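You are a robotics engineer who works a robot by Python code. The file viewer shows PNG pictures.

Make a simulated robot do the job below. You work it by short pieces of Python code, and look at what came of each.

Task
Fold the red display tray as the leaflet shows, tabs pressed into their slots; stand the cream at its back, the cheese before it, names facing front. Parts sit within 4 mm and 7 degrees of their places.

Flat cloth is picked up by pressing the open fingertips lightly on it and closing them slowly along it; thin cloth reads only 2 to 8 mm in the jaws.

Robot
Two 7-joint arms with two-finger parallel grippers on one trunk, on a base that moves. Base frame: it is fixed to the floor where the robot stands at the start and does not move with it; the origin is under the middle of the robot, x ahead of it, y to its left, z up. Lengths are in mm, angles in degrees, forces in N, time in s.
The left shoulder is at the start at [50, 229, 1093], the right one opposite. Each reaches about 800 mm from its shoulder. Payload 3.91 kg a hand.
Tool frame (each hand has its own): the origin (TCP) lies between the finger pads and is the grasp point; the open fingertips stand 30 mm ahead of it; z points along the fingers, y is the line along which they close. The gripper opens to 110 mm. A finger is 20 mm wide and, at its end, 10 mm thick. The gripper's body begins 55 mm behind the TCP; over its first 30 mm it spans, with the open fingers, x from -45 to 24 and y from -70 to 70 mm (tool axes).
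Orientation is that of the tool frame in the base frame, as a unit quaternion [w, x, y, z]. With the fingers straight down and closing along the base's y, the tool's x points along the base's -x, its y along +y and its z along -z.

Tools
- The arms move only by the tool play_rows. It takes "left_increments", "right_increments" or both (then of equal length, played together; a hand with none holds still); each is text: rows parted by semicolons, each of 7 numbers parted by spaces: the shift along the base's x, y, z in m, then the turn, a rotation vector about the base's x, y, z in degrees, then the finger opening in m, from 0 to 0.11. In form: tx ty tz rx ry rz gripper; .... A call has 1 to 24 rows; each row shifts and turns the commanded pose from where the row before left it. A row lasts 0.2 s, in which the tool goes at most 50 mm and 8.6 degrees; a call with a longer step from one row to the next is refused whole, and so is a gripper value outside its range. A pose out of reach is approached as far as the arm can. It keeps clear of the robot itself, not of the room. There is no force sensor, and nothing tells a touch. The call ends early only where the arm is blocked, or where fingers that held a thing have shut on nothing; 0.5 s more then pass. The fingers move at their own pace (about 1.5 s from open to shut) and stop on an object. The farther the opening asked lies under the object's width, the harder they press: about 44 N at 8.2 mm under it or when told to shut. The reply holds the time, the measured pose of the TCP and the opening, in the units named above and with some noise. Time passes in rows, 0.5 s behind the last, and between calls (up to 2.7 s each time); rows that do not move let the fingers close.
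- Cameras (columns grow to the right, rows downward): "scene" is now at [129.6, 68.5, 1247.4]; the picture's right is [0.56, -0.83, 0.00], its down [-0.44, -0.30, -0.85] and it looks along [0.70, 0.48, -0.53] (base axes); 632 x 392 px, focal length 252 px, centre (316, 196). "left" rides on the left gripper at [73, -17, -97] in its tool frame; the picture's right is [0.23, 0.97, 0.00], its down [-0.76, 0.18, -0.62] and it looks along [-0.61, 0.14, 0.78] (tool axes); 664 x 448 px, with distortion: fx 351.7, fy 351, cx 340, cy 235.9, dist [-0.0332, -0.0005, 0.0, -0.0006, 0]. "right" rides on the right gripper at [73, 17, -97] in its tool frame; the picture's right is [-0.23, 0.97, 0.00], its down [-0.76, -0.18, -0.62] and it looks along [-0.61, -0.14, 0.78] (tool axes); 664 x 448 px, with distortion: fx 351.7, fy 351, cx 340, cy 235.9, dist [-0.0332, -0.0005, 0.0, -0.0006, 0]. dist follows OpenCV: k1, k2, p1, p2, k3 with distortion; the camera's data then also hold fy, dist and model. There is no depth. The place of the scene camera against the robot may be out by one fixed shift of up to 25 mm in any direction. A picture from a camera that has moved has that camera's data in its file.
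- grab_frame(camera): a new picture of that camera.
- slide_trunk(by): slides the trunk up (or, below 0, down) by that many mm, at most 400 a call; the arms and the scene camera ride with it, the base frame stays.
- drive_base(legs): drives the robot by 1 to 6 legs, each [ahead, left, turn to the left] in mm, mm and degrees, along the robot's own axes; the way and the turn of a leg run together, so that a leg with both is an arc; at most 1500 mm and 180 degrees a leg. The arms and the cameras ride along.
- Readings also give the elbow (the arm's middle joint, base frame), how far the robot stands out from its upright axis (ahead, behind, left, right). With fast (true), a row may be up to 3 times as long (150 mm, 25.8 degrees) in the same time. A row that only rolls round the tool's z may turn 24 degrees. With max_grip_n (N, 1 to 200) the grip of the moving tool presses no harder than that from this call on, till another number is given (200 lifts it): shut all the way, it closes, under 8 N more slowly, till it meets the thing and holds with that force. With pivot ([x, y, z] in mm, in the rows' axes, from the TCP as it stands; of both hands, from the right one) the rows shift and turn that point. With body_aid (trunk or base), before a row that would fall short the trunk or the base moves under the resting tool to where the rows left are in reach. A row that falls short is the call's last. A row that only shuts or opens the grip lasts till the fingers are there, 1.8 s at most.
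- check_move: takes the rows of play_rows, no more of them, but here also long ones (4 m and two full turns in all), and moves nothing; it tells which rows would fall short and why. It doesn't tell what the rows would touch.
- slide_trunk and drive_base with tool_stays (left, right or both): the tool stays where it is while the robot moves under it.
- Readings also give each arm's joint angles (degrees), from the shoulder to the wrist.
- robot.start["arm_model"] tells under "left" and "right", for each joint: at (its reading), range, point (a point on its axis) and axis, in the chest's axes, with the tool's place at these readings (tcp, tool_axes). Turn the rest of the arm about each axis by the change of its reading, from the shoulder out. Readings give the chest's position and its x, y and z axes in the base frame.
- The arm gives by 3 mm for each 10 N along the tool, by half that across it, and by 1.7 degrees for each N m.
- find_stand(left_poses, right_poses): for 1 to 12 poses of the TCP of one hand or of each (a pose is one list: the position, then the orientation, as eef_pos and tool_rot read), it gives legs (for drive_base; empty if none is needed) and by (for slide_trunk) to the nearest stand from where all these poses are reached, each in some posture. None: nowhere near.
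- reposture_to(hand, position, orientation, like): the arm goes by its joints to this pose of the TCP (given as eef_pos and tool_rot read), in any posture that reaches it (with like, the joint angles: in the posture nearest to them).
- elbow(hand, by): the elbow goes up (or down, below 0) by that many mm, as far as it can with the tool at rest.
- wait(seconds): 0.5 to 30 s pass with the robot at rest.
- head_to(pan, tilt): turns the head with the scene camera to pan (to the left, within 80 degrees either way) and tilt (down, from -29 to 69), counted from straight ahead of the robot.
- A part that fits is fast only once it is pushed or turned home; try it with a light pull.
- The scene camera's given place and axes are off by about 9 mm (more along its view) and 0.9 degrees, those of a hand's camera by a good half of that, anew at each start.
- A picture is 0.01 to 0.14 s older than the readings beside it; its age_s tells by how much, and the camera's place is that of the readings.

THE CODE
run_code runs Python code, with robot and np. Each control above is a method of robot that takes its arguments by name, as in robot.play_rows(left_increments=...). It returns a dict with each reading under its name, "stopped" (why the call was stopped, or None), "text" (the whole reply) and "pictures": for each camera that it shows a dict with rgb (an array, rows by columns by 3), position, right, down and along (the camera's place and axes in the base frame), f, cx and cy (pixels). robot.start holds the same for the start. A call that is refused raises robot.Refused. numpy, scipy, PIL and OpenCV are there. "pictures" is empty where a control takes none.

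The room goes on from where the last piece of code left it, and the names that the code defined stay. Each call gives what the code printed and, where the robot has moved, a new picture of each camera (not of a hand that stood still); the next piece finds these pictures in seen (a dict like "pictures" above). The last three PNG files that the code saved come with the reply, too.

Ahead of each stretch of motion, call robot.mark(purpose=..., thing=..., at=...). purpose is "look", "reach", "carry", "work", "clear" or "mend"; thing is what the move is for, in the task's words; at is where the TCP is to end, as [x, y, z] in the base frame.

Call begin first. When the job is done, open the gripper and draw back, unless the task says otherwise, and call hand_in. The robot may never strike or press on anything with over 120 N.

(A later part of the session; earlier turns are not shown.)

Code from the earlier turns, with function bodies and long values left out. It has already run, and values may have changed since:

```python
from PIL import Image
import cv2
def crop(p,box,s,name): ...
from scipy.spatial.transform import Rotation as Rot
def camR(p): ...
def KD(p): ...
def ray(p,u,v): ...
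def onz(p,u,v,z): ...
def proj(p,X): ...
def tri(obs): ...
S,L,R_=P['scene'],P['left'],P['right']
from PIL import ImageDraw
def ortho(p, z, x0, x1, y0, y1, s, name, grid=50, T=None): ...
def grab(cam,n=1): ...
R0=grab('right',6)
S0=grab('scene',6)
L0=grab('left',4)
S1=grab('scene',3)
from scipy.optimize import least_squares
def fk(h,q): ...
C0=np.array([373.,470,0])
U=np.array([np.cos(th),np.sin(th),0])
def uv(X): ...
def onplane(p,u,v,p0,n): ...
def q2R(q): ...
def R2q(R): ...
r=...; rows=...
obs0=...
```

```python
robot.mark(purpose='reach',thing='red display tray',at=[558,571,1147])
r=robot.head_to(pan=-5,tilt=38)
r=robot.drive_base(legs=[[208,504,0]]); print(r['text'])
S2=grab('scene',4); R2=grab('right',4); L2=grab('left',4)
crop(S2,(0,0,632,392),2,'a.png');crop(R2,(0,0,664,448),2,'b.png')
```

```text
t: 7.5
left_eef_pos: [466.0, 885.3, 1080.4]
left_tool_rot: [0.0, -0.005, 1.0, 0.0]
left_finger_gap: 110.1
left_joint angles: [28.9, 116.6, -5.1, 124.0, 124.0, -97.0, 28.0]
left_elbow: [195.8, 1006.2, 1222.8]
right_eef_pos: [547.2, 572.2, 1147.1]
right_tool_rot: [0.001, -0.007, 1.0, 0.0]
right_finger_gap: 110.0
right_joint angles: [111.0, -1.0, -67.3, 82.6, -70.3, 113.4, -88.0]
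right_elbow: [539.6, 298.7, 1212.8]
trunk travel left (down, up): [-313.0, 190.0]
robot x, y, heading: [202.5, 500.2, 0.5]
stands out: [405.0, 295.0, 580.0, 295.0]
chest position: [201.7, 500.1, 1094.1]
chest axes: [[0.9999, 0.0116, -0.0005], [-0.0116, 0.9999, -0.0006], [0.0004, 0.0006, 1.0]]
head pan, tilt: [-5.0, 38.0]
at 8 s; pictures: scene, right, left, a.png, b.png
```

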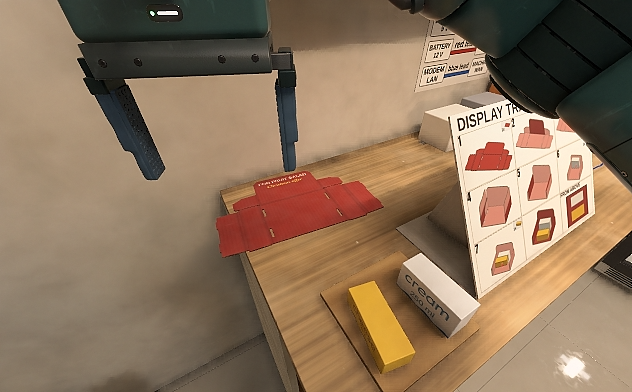

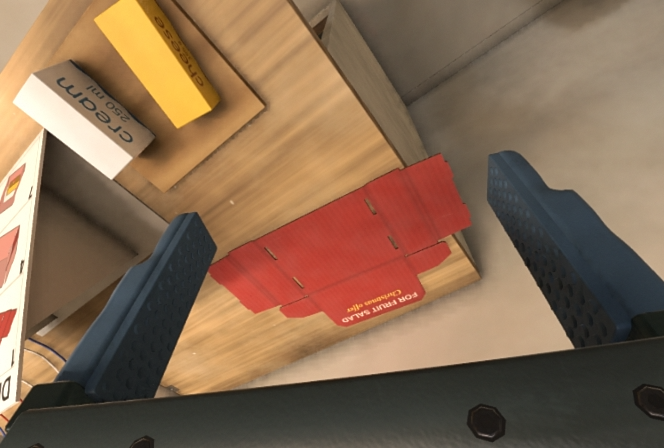

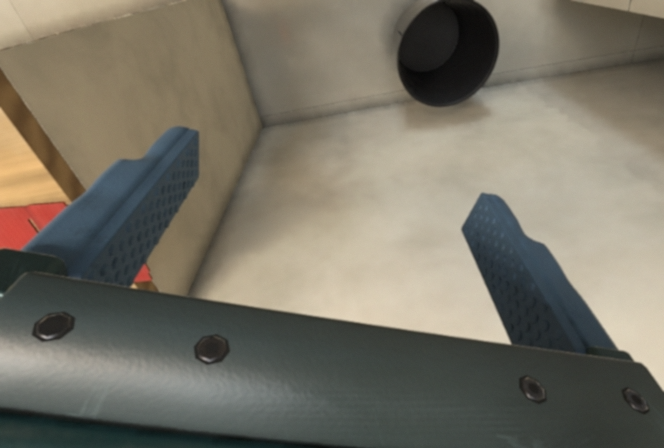

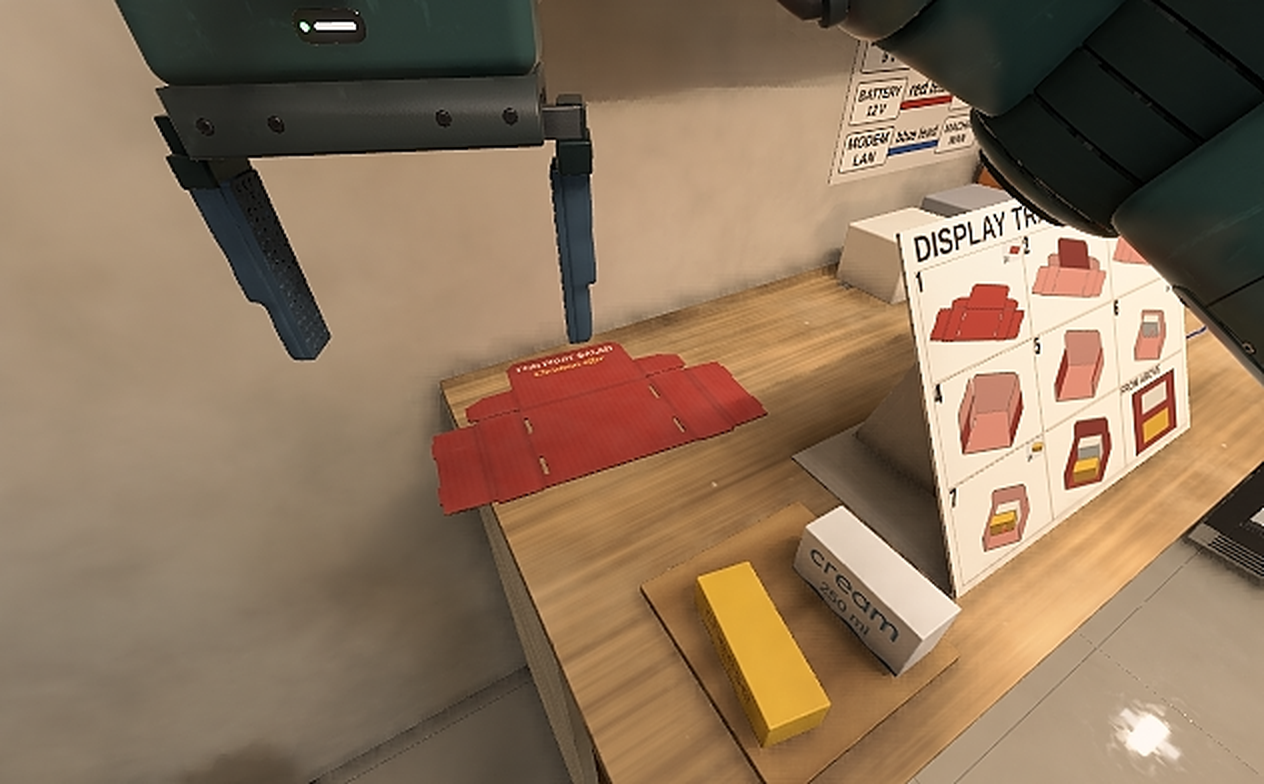

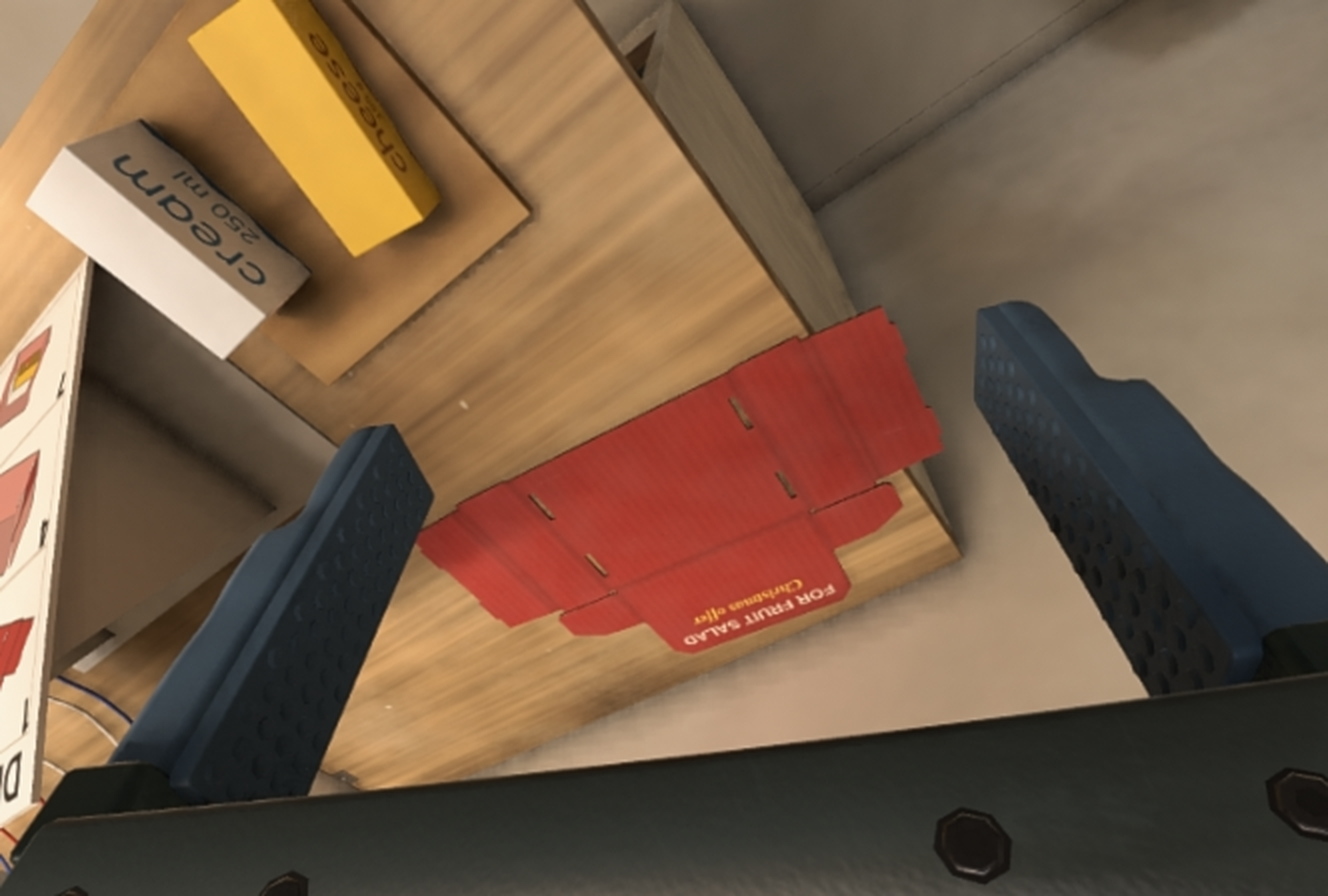

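```python
def zoom(p,box,s,name,step=10,pts=None,lines=None,gain=1.0):
    rgb=np.clip(np.asarray(p['rgb'],float)*gain,0,255).astype(np.uint8)
    x0,y0,x1,y1=box
    M=np.array([[1/s,0,x0],[0,1/s,y0]])   # out pixel (i,j) shows source pixel-centre coordinate (x0+i/s, y0+j/s)
    im=cv2.warpAffine(rgb,M,(int((x1-x0)*s),int((y1-y0)*s)),flags=cv2.INTER_CUBIC|cv2.WARP_INVERSE_MAP)
    I=Image.fromarray(im); d=ImageDraw.Draw(I,'RGBA')
    if step:
        for x in range(int(np.ceil(x0/step)*step),int(x1),step):
            d.line([((x-x0)*s,0),((x-x0)*s,8)],fill=(0,255,255,255)); d.text(((x-x0)*s+2,8),str(x),fill=(0,255,255,255))
        for y in range(int(np.ceil(y0/step)*step),int(y1),step):
            d.line([(0,(y-y0)*s),(8,(y-y0)*s)],fill=(0,255,255,255)); d.text((10,(y-y0)*s-5),str(y),fill=(0,255,255,255))
    if pts is not None:
        for u,v in pts:
            x,y=(u-x0)*s,(v-y0)*s; d.ellipse([x-3,y-3,x+3,y+3],outline=(0,255,0,255))
    if lines is not None:
        for l in lines: d.line([((u-x0)*s,(v-y0)*s) for u,v in l],fill=(0,255,0,200))
    I.save(name)
zoom(S2,(205,160,395,270),8,'a.png'); zoom(R2,(195,140,495,340),5,'b.png'); zoom(S0,(255,140,385,205),10,'c.png')
```

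```text
at 8 s; pictures: a.png, b.png, c.png
```

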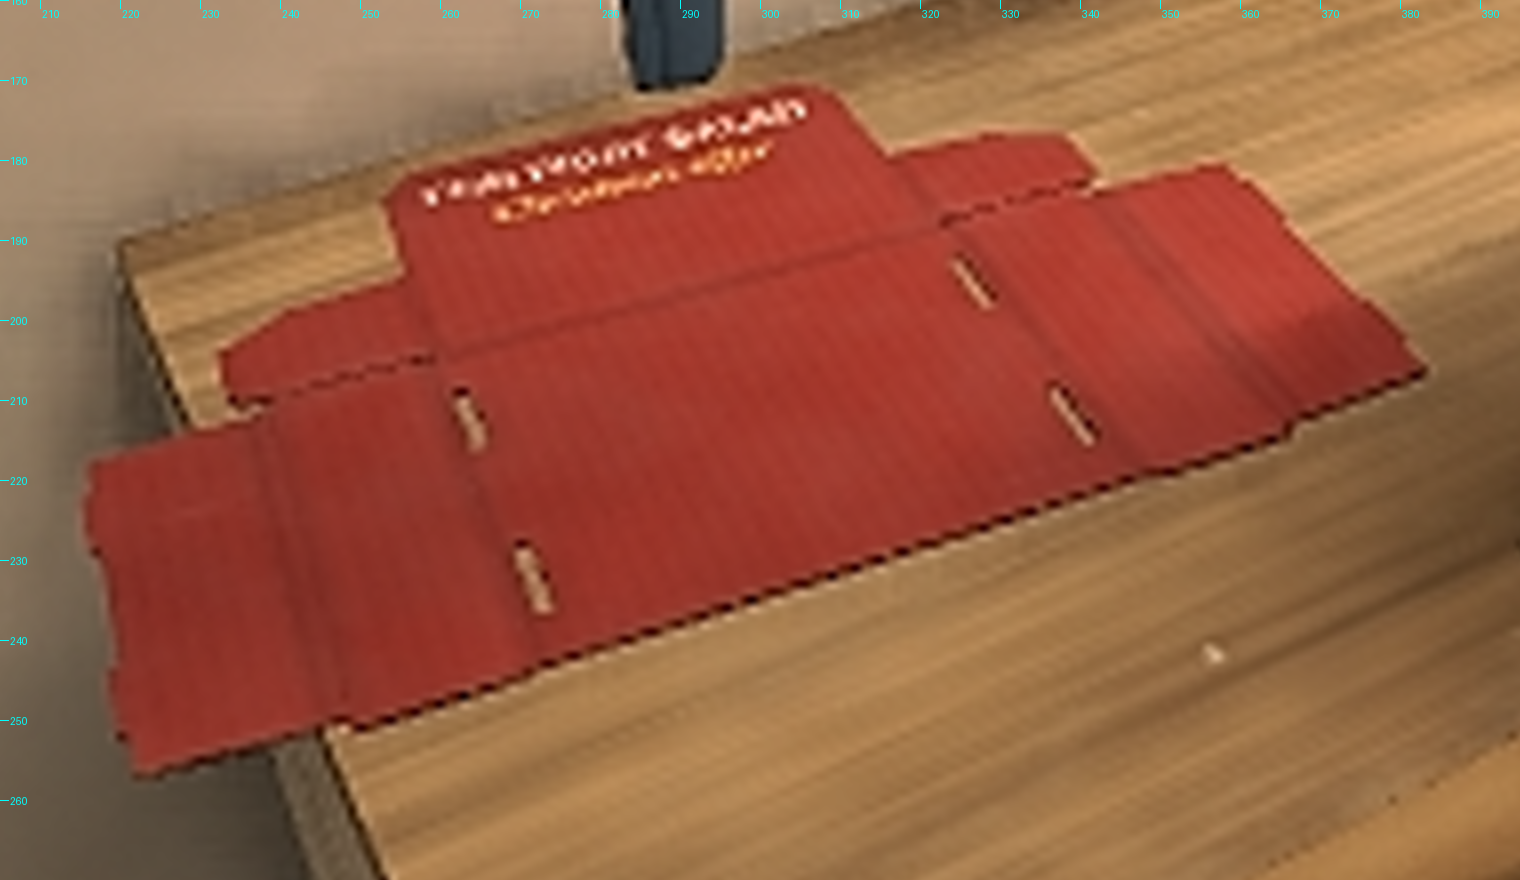

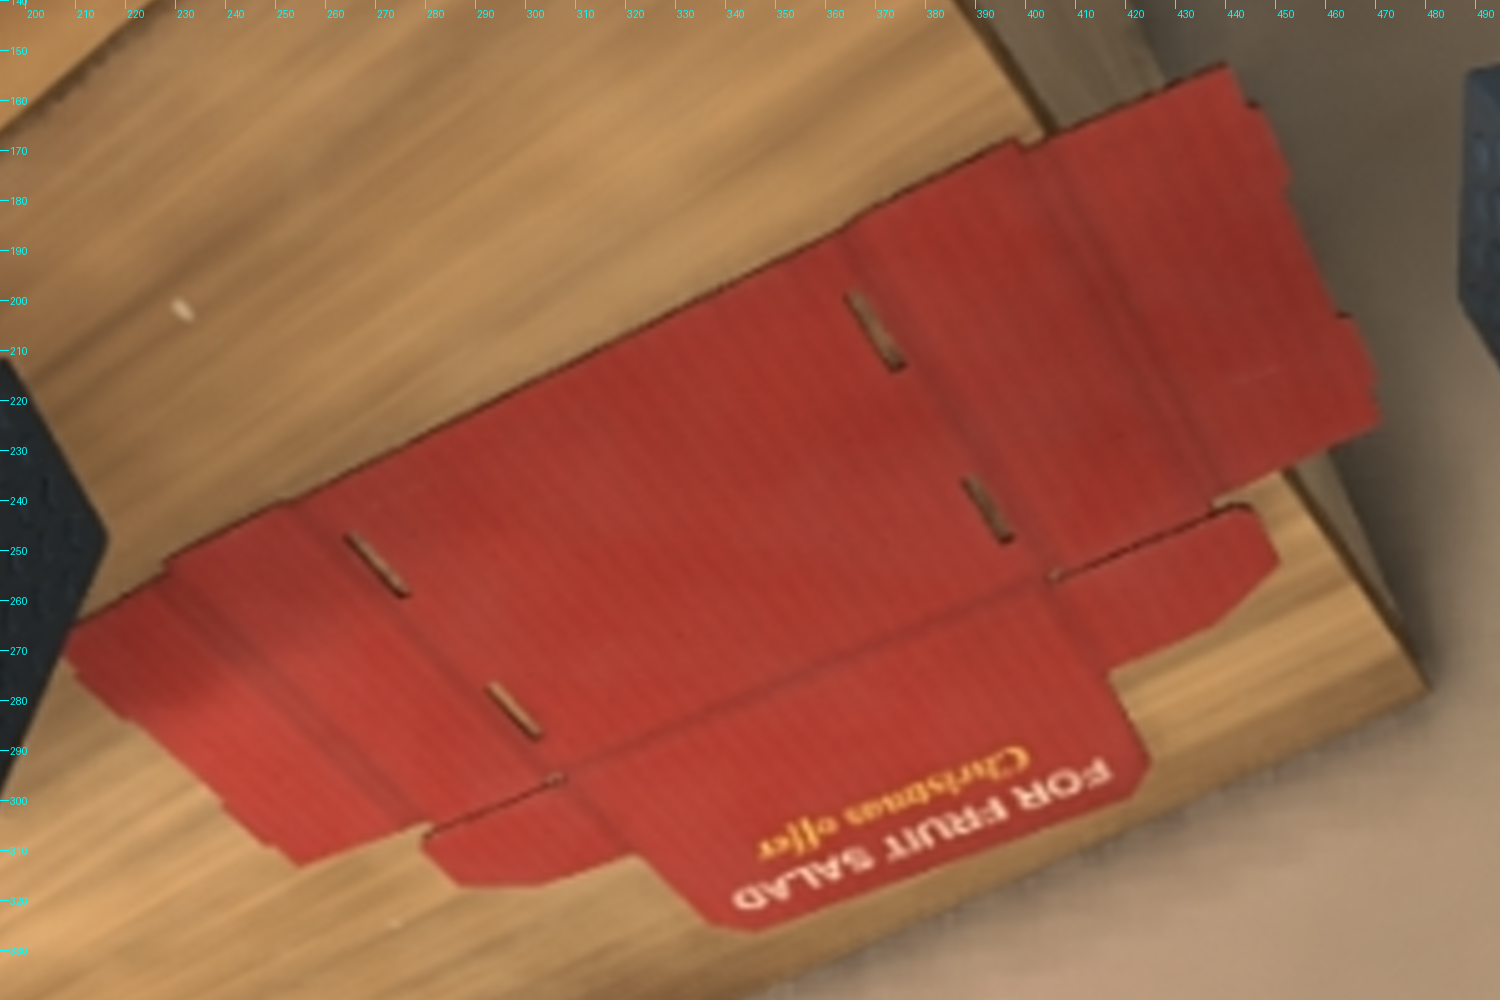

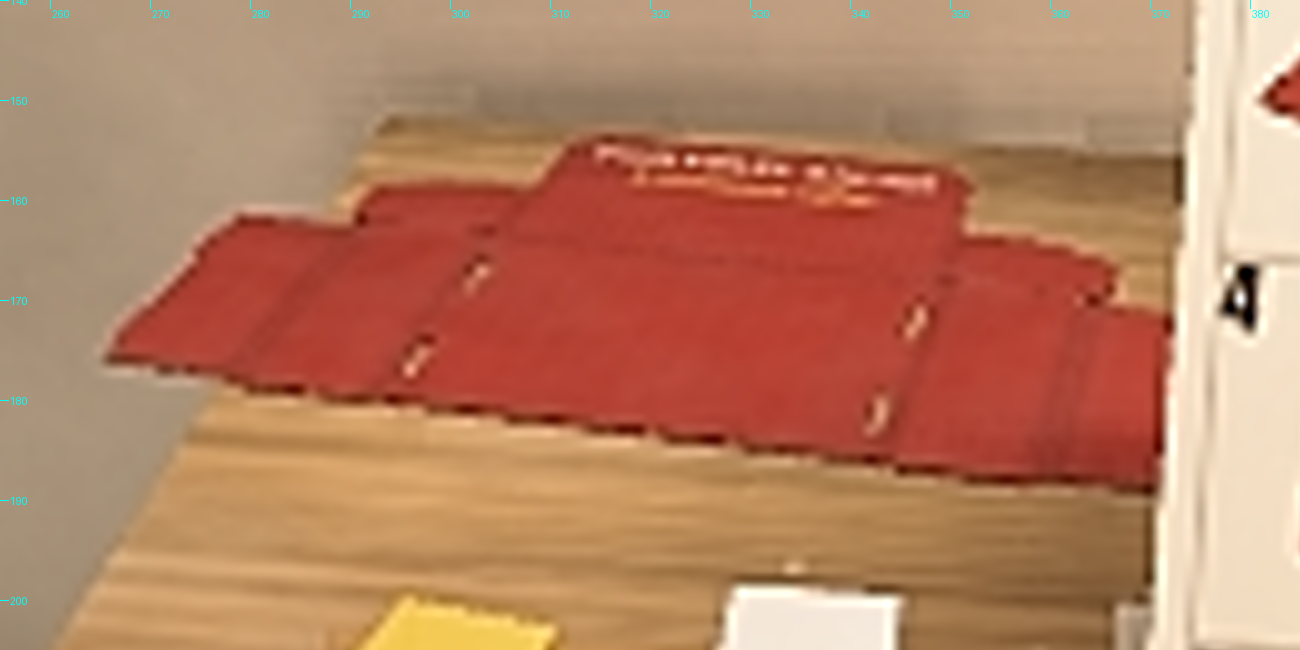

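```python
zoom(S2,(310,240,490,392),7,'a.png'); zoom(R2,(0,0,280,210),5,'b.png'); zoom(S2,(110,110,320,190),7,'c.png')
for i in range(3):
    p=robot.grab_frame(camera='right')['pictures']['right']; print(p['position'],p['along']*100,p['right']*100)
for i in range(3):
    p=robot.grab_frame(camera='scene')['pictures']['scene']; print(p['position'],p['along']*100,p['right']*100)
```

```text
[ 472.7  587.5 1242.8] [ 60.81 -13.41 -78.24] [21.54 97.65  0.02]
[ 472.7  587.5 1242.8] [ 60.81 -13.41 -78.24] [21.54 97.65  0.02]
[ 472.7  587.5 1242.8] [ 60.81 -13.41 -78.24] [21.54 97.65  0.02]
[ 346.9  491.4 1235.4] [ 78.57  -6.01 -61.57] [ -7.57 -99.71   0.07]
[ 346.9  491.4 1235.4] [ 78.57  -6.01 -61.57] [ -7.57 -99.71   0.07]
[ 346.9  491.4 1235.4] [ 78.57  -6.01 -61.57] [ -7.57 -99.71   0.07]
at 8 s; pictures: a.png, b.png, c.png
```

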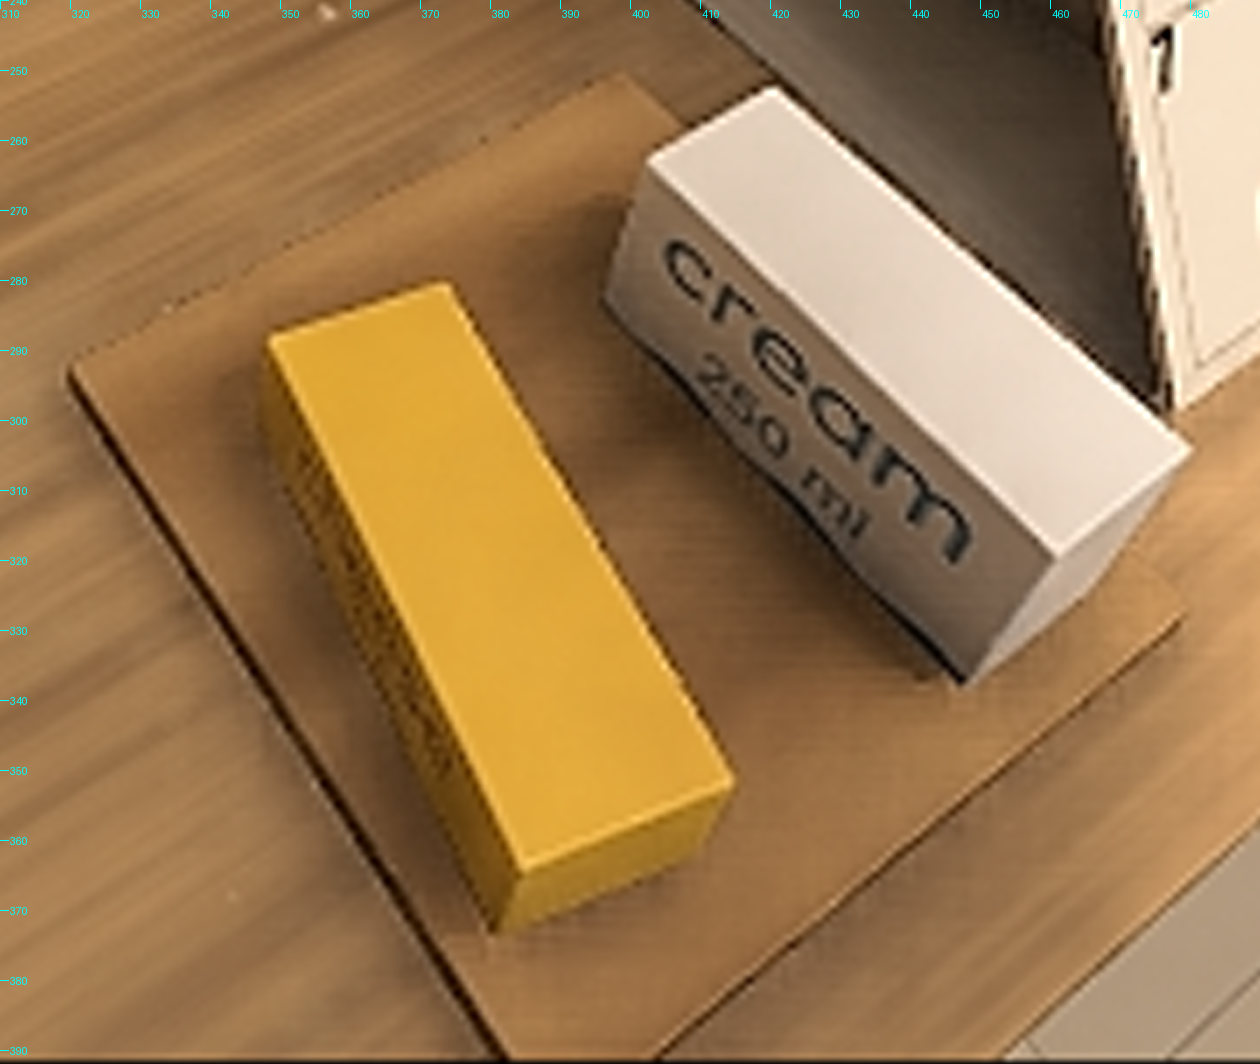

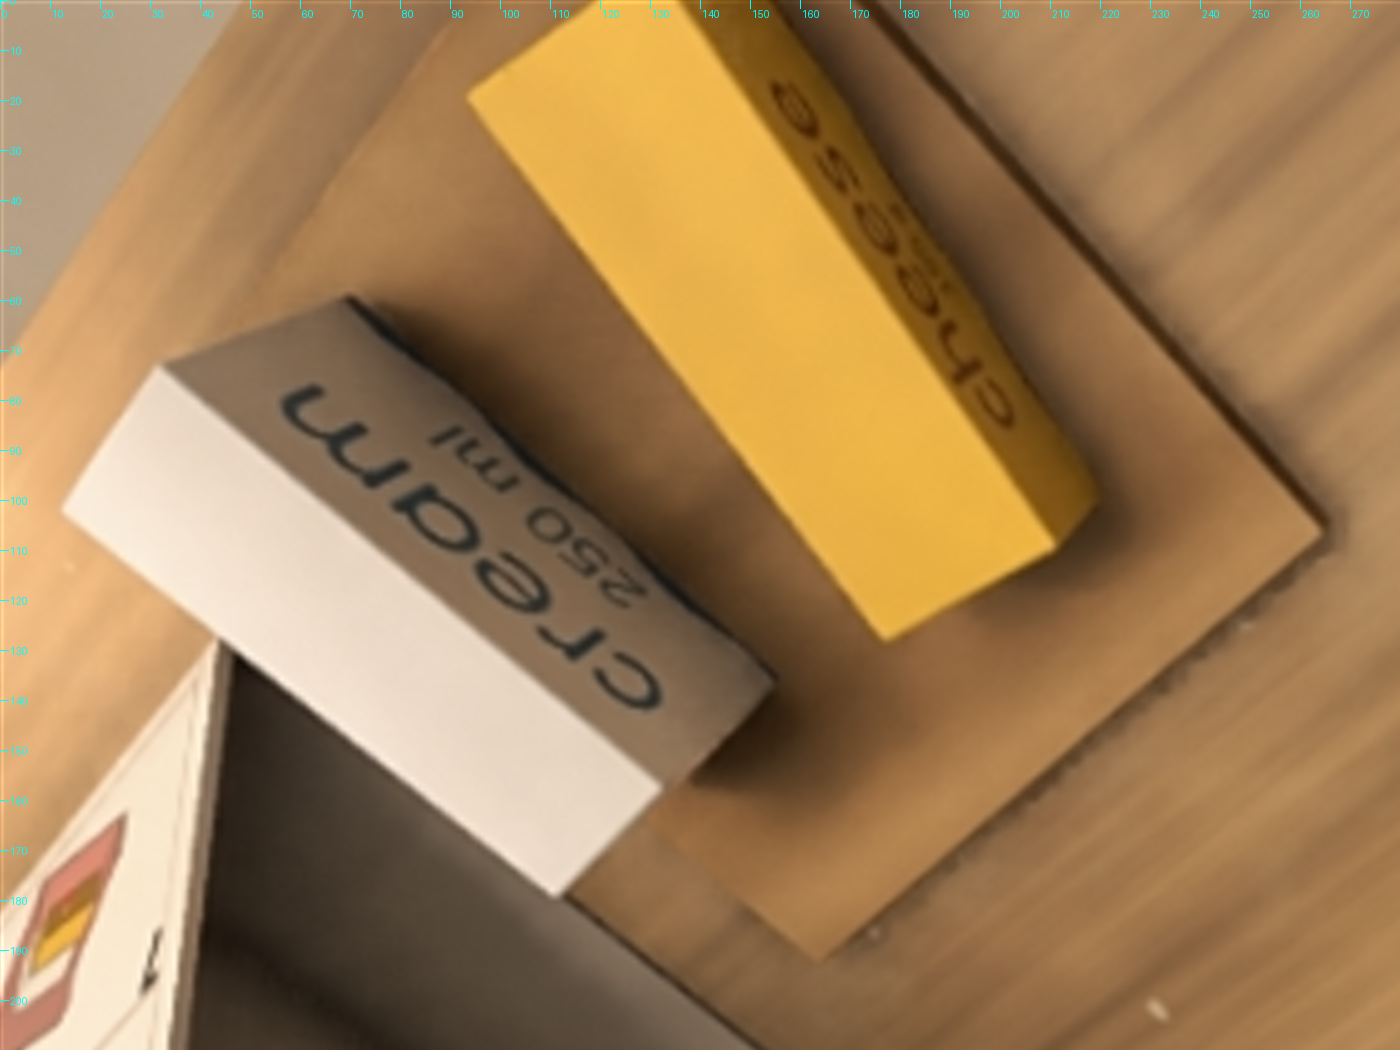

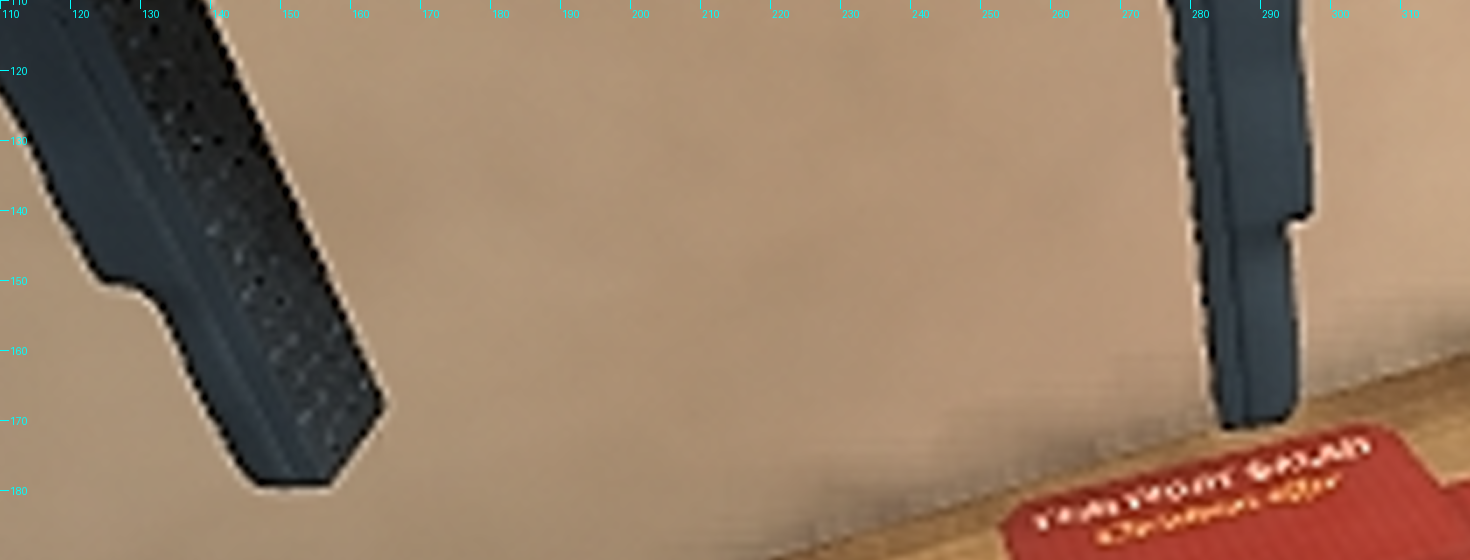

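```python
ST0=robot.start; ST2=r
VIEWS={'S0':(S0,'scene',0),'L0':(L0,'left',0),'R0':(R0,'right',0),'S2':(S2,'scene',1),'R2':(R2,'right',1)}
OBS={
'sFL':dict(S2=(271.75,232.4),R2=(370,206.2),S0=(296.7,176)),
'sBL':dict(S2=(263.75,212.75),R2=(392.6,242),S0=(302.8,167.5)),
'sFR':dict(S2=(339.1,212),R2=(270.4,253.2),S0=(342.8,181.5)),
'sBR':dict(S2=(326.6,195.4),R2=(298,282.2),S0=(346.6,172.1)),
'iLF':dict(S2=(221.75,257),R2=(440.2,152.6),S0=(265.4,175.8)),
'iLB':dict(S2=(216,217.9),R2=(471.4,224.6),S0=(279,161.4)),
'iRB':dict(S2=(358,180.4),R2=(254.8,313.4)),
'nL':dict(S2=(249.25,251.1),R2=(397.8,167.6)),
'nR':dict(S2=(366.9,214.1),R2=(227.6,252.2)),
'jL':dict(S2=(255.6,194.25),R2=(416.6,274.4),S0=(308.5,158.6)),
'jR':dict(S2=(316.1,179.4),R2=(322.6,310.8),S0=(351.2,163.3)),
'eL':dict(S2=(232.4,204.1),R2=(451.2,252.4),S0=(292.2,158.6)),
'eR':dict(S2=(337.9,176.6),R2=(286.6,317.2),S0=(366.8,166.6)),
'tLl':dict(S2=(252.9,185),R2=(425.2,292.6),S0=(311.8,154.6)),
'tLh':dict(S2=(255.75,181.75),R2=(421.6,299.4),S0=(315,153.4)),
'tRl':dict(S2=(309.25,171.4),R2=(336.6,325),S0=(352.2,158.4)),
'tRh':dict(S2=(304.6,170.1),R2=(346.4,326.6)),
'speck':dict(S2=(356.6,241.6),R2=(231.4,202),S0=(334.4,196.7)),
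'tabBL':dict(S2=(219.75,190.4),R2=(480.8,277.6),S0=(293.5,151.7)),
'tabFL':dict(S0=(232.5,252.5),L0=(403.5,172)),
'cr_tfl':dict(L0=(222,272.25),R0=(594.7,163.3),S0=(323.4,224.1),S2=(461,319.4),R2=(32.2,72.8)),
'cr_bfl':dict(L0=(232.5,239.5),R0=(566.7,141.7),S0=(323.6,243.8),S2=(447.6,338),R2=(69.6,58.8)),
'cr_bfr':dict(L0=(202,244.75),R0=(533.7,161.3),S0=(341.4,245.2)),
'cr_tfr':dict(L0=(186.5,277.5),S0=(342.8,226),S2=(480.3,304.4),R2=(12.2,101.8)),
'cr_tbl':dict(R0=(617.3,228),S0=(328,198.6),S2=(402.3,263),R2=(132.6,157.8)),
'cr_tbr':dict(S0=(345.3,199.7),S2=(420.6,252.2),R2=(111,179.8)),
'ch_tfr':dict(L0=(287.75,252.5),R0=(653.1,121.1),S0=(293.2,228.1),S2=(415,351.4),R2=(93.4,19.4)),
'ch_tfl':dict(L0=(329,252),S0=(276.2,223.8),S2=(384.7,364.4)),
'ch_bfr':dict(L0=(291.5,234),R0=(632.5,110.1),S0=(294.1,238.8)),
'ch_tbl':dict(S0=(295.2,199.6),S2=(348.3,288),R2=(211,109.8)),
'ch_tbr':dict(S0=(310.8,202.5),S2=(373.9,280.1),R2=(177,128.6)),
'bd_bl':dict(L0=(357,307),S2=(319.6,292.2),R2=(265,106.6)),
}
# fingertip pad corners (tool frame) seen in the scene camera
def tcpT(st,h): return np.array(st[h+'_eef_pos'],float),q2R(st[h+'_tool_rot'])
pR,RR=tcpT(ST2,'right')
KNOWN=[('S2',pR+RR@np.array([10,55,30]),(157,179.8)),('S2',pR+RR@np.array([-10,55,30]),(165,168)),('S2',pR+RR@np.array([10,-55,30]),(284,171.3))]
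pR0,RR0=tcpT(ST0,'right'); pL0,RL0=tcpT(ST0,'left')
for v,X,o in KNOWN: print(proj(VIEWS[v][0],X),o)
tips=np.array([[10,55,30],[-10,55,30],[10,-55,30],[-10,-55,30],[10,65,30],[10,-65,30]])
zoom(S0,(130,130,600,260),3,'a.png',pts=np.vstack([proj(S0,pR0+tips@RR0.T),proj(S0,pL0+tips@RL0.T)]))
zoom(R2,(140,130,560,290),3.5,'b.png',pts=proj(R2,pR+tips@RR.T)); print(proj(R2,pR+tips@RR.T))
pL,RL=tcpT(ST2,'left')
zoom(L2,(140,110,560,270),3.5,'c.png',pts=proj(L2,pL+tips@RL.T)); print(proj(L2,pL+tips@RL.T))
```

```text
[[139.57 176.05]] (157, 179.8)
[[149.66 163.91]] (165, 168)
[[270.36 169.92]] (284, 171.3)
[[478.43 140.27]
 [478.17 185.1 ]
 [210.11 196.84]
 [229.83 233.19]
 [505.5  134.72]
 [188.69 201.47]]
[[472.51 188.57]
 [452.87 225.2 ]
 [206.53 132.05]
 [206.52 177.19]
 [493.71 193.21]
 [179.63 126.51]]
at 8 s; pictures: a.png, b.png, c.png
```

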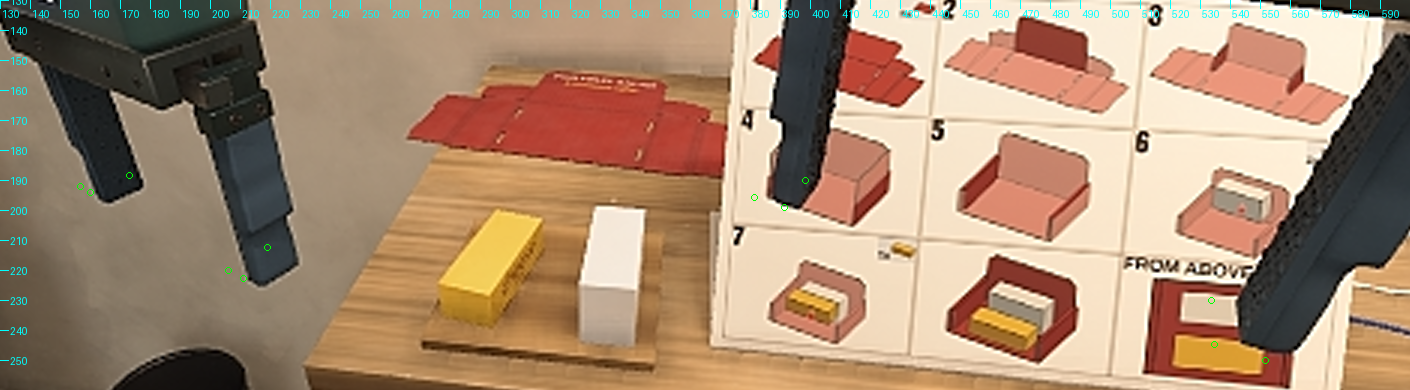

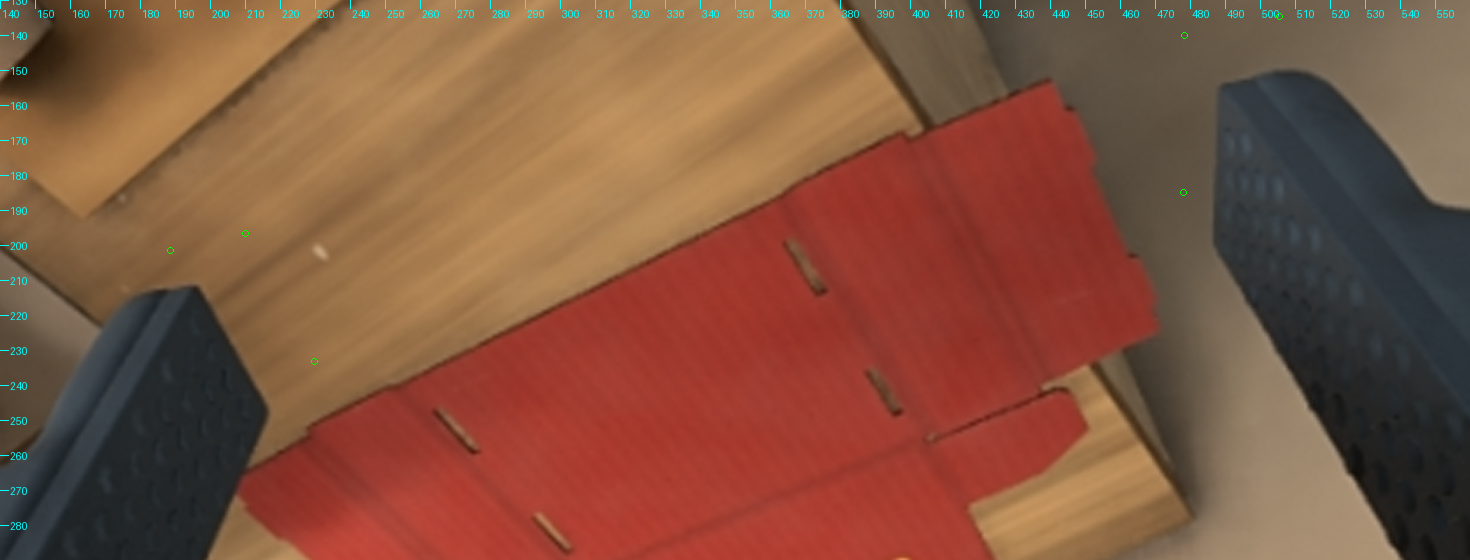

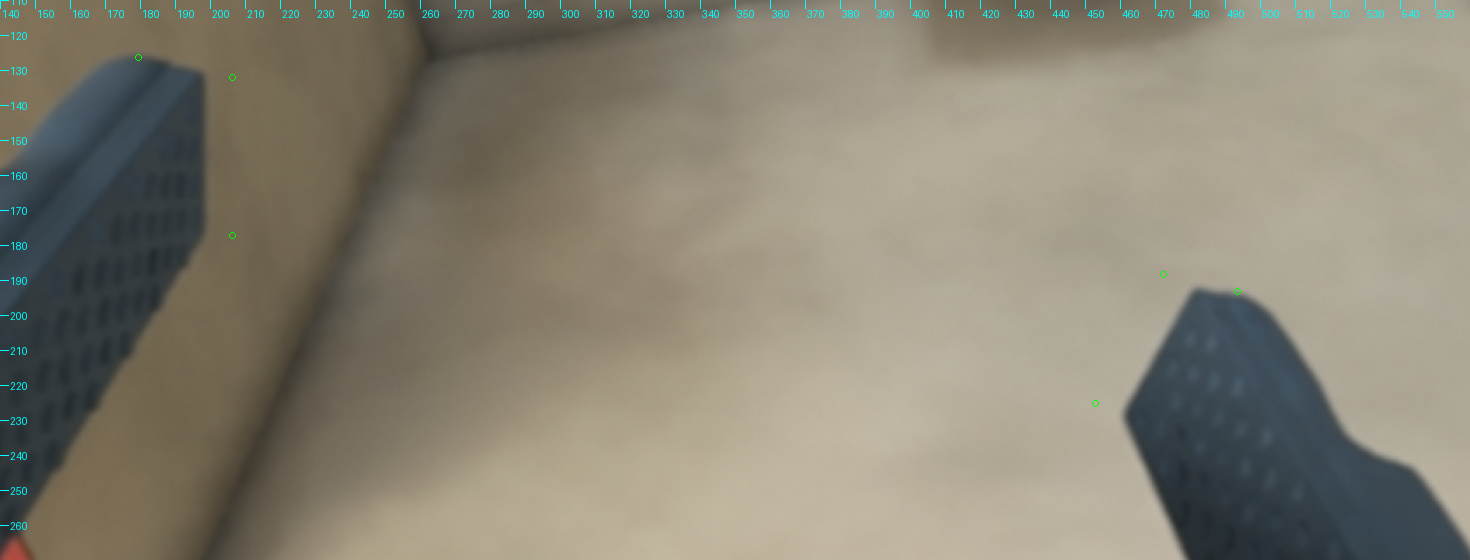

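```python
def corr(p,c,st=None):
    # c: 3 shift (camera axes) + 3 turn (deg, camera axes) [+3 world shift]
    q=dict(p); R=camR(p); pos=np.array(p['position'],float)+R@c[:3]
    if len(c)>6: pos=pos+c[6:9]
    R=R@Rot.from_rotvec(np.radians(c[3:6])).as_matrix()
    if st is not None:
        pos=pos+st[:3]; R=Rot.from_rotvec(np.radians(st[3:6])).as_matrix()@R
    q['position']=pos;q['right'],q['down'],q['along']=R.T; return q
# fingertip observations: (view, state, hand, sx, sy, pixel)
TIPS=[('S2',ST2,'right',1,1,(157,179.8)),('S2',ST2,'right',-1,1,(165,168)),('S2',ST2,'right',1,-1,(284,171.3)),
('R2',ST2,'right',1,1,(488.3,154.5)),('R2',ST2,'right',-1,1,(486.6,200)),('R2',ST2,'right',1,-1,(196,211.4)),('R2',ST2,'right',-1,-1,(216.8,247.7)),
('R0',ST0,'right',1,1,(488.3,154.5)),('R0',ST0,'right',-1,1,(486.6,200)),('R0',ST0,'right',1,-1,(196,211.4)),('R0',ST0,'right',-1,-1,(216.8,247.7)),
('L0',ST0,'left',1,1,(481.3,192.3)),('L0',ST0,'left',-1,1,(460.8,228.3)),('L0',ST0,'left',1,-1,(198.4,130.7)),('L0',ST0,'left',-1,-1,(198.7,177)),
('S0',ST0,'right',1,1,(396.7,199.5)),('S0',ST0,'right',1,-1,(554,246.3)),('S0',ST0,'right',-1,-1,(542,230)),
('S0',ST0,'left',1,1,(166.5,197.5)),('S0',ST0,'left',-1,1,(178,192.3))]
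def BA(verbose=True):
    names=list(OBS); vs=list(VIEWS)
    X0=np.array([tri([(VIEWS[v][0],*o) for v,o in OBS[n].items()])[0] for n in names])
    def unpack(x):
        cam={'scene':x[:9],'left':x[9:15],'right':x[15:21]}; g=x[21:24]
        st=x[24:24+6*len(vs)].reshape(-1,6); X=x[24+6*len(vs):].reshape(-1,3)
        return cam,g,st,X
    def res(x):
        cam,g,st,X=unpack(x); out=[]
        pv={v:corr(VIEWS[v][0],cam[VIEWS[v][1]],st[i]) for i,v in enumerate(vs)}
        for v in vs:
            idx=[i for i,n in enumerate(names) if v in OBS[n]]
            if idx: out.append(((proj(pv[v],X[idx])-np.array([OBS[names[i]][v] for i in idx]))/0.5).ravel())
        for v,s,h,sx,sy,o in TIPS:
            t,Rr=tcpT(s,h); out.append((proj(pv[v],t+Rr@np.array([sx*(10+g[0]),sy*(s[h+'_finger_gap']/2+g[1]),30+g[2]]))[0]-o)/1.0)
        out+= [cam['scene']/np.array([5,5,10,.6,.6,.6,12,12,12]),cam['left']/np.array([3,3,6,.4,.4,.4]),cam['right']/np.array([3,3,6,.4,.4,.4]),g/np.array([.7,1.0,.7])]
        out.append((st/np.array([.5,.5,.5,.08,.08,.08])).ravel())
        d=dict(zip(names,X))
        for grp in SAMEZ: out.append(np.array([(d[n][2]-d[grp[0]][2])/0.4 for n in grp[1:]]))
        return np.concatenate(out)
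    x0=np.concatenate([np.zeros(24+6*len(vs)),X0.ravel()])
    s=least_squares(res,x0,loss='soft_l1',f_scale=2)
    cam,g,st,X=unpack(s.x); sd=np.sqrt(np.diag(np.linalg.inv(s.jac.T@s.jac))); csd,gsd,_,Xsd=unpack(sd)
    print('rms',np.sqrt(np.mean(s.fun**2)),'g',g)
    for k in cam: print(k,cam[k],'+-',csd[k])
    if verbose:
        print(st)
        for n,a,b in zip(names,X,Xsd): print(n,a,b)
    return cam,dict(zip(names,X)),{v:corr(VIEWS[v][0],cam[VIEWS[v][1]],st[i]) for i,v in enumerate(vs)}
SAMEZ=[['sFL','sBL','sFR','sBR'],['speck','tabBL','tabFL'],['cr_tfl','cr_tfr','cr_tbl','cr_tbr'],['ch_tfl','ch_tfr','ch_tbl','ch_tbr'],['cr_bfl','cr_bfr','ch_bfr','bd_bl']]
CAM,PT,PV=BA()
```

```text
rms 0.6852135063405809 g [-0.28  1.19 -0.24]
scene [-0.87  1.26 -8.07 -0.1  -0.27  0.95  3.38  8.97  0.67] +- [2.08 4.31 3.52 0.15 0.14 0.11 1.94 1.83 5.35]
left [-3.26  0.77  5.31 -0.24  0.73 -0.04] +- [0.73 0.82 1.38 0.17 0.17 0.16]
right [ 0.6  -5.88  8.34  0.34  0.14 -0.43] +- [0.5  0.7  1.27 0.16 0.12 0.08]
[[ 0.02 -0.02 -0.09  0.   -0.   -0.06]
 [ 0.05 -0.07 -0.01  0.02 -0.01  0.01]
 [-0.29 -0.29  0.05  0.01 -0.02 -0.03]
 [-0.01  0.04  0.1   0.02  0.    0.05]
 [ 0.23  0.32 -0.16 -0.01  0.03  0.05]]
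sFL [733.19 572.88 840.81] [1.54 0.92 2.02]
sBL [800.27 595.27 840.79] [1.85 1.01 2.05]
sFR [784.62 416.63 840.85] [1.78 1.17 2.03]
sBR [851.67 439.16 840.8 ] [2.05 1.2  2.04]
iLF [674.61 667.33 841.03] [1.79 1.08 2.79]
iLB [792.1 705.8 840.9] [2.96 1.5  3.39]
iRB [912.01 343.87 839.3 ] [6.31 3.18 5.47]
nL [683.17 615.03 842.8 ] [2.63 0.96 4.15]
nR [772.12 353.22 838.66] [3.6  2.43 4.32]
jL [874.54 623.75 840.02] [3.51 1.22 3.36]
jR [928.55 460.29 839.6 ] [3.2  1.29 2.9 ]
eL [837.94 676.95 841.59] [3.37 1.42 3.46]
eR [928.93 396.8  843.  ] [3.01 1.44 2.77]
tLl [916.5  634.63 841.51] [3.99 1.31 3.51]
tLh [929.49 627.72 843.38] [4.06 1.3  3.49]
tRl [968.16 476.41 842.01] [3.62 1.31 3.05]
tRh [984.79 490.48 835.88] [9.31 1.87 7.01]
speck [690.87 393.82 837.77] [1.53 1.15 2.1 ]
tabBL [904.93 723.26 837.77] [2.57 1.42 2.13]
tabFL [362.54 475.19 837.65] [1.25 1.11 2.12]
cr_tfl [487.33 305.14 906.47] [0.95 0.69 1.23]
cr_bfl [487.64 304.34 850.22] [1.03 0.78 1.28]
cr_bfr [505.35 268.55 850.28] [1.17 0.81 1.32]
cr_tfr [504.82 267.78 906.39] [1.01 0.81 1.26]
cr_tbl [581.56 349.63 906.71] [0.98 0.76 1.26]
cr_tbr [599.62 311.94 906.48] [1.06 0.9  1.28]
ch_tfr [463.23 370.7  884.19] [0.94 0.69 1.22]
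ch_tfl [452.45 413.84 884.31] [0.99 0.71 1.24]
ch_bfr [463.85 371.31 850.32] [1.09 0.86 1.31]
ch_tbl [559.14 439.01 884.38] [1.   0.73 1.28]
ch_tbr [569.54 396.24 884.31] [1.02 0.81 1.28]
bd_bl [576.72 482.43 849.96] [1.07 0.76 1.33]
at 8 s; pictures: none, as the robot has not moved
```

```python
class Fr:
    def __init__(s,o,ang): s.o=np.array(o,float); s.ang=ang; s.R=Rot.from_euler('z',ang,degrees=True).as_matrix()
    def __call__(s,p): return np.array(p,float)@s.R.T+s.o
    def inv(s,p): return (np.array(p,float)-s.o)@s.R
c=np.mean([PT[k] for k in('sFL','sBL','sFR','sBR')],0)
ZT=838.0
T=Fr([c[0],c[1],ZT],18.3)
for k in PT: print(k,T.inv(PT[k]))
ortho(PV['R2'],2.8,-110,200,-230,230,3.2,'a.png',grid=20,T=T)
ortho(PV['S2'],2.8,-110,200,-230,230,3.2,'b.png',grid=20,T=T)
ortho(PV['S2'],0,-450,300,-500,300,1.5,'c.png',grid=50,T=T)
```

```text
sFL [-35.25  82.11   2.81]
sBL [35.47 82.31  2.79]
sFR [-35.48 -82.38   2.85]
sBR [ 35.26 -82.04   2.8 ]
iLF [-61.21 190.18   3.03]
iLB [ 62.42 189.81   2.9 ]
iRB [  62.63 -191.46    1.3 ]
nL [-69.5  137.84   4.8 ]
nR [ -67.25 -138.66    0.66]
jL [114.93  86.03   2.02]
jR [114.88 -86.12   1.6 ]
eL [ 96.89 148.04   3.59]
eR [  95.31 -146.51    5.  ]
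tLl [158.18  83.19   3.51]
tLh [168.34  72.55   5.38]
tRl [157.55 -83.25   4.01]
tRh [177.75 -75.11  -2.12]
speck [-131.65  -74.6    -0.23]
tabBL [175.03 170.96  -0.23]
tabFL [-417.82  105.75   -0.35]
cr_tfl [-352.75  -94.89   68.47]
cr_bfl [-352.69  -95.75   12.22]
cr_bfr [-347.12 -135.28   12.28]
cr_tfr [-347.87 -135.85   68.39]
cr_tbl [-249.31  -82.23   68.71]
cr_tbr [-243.99 -123.68   68.48]
ch_tfr [-355.03  -25.07   46.19]
ch_tfl [-351.73   19.27   46.31]
ch_bfr [-354.25  -24.69   12.32]
ch_tbl [-242.53    9.67   46.38]
ch_tbr [-246.09  -34.2    46.31]
bd_bl [-212.21   45.37   11.96]
at 8 s; pictures: a.png, b.png, c.png
```

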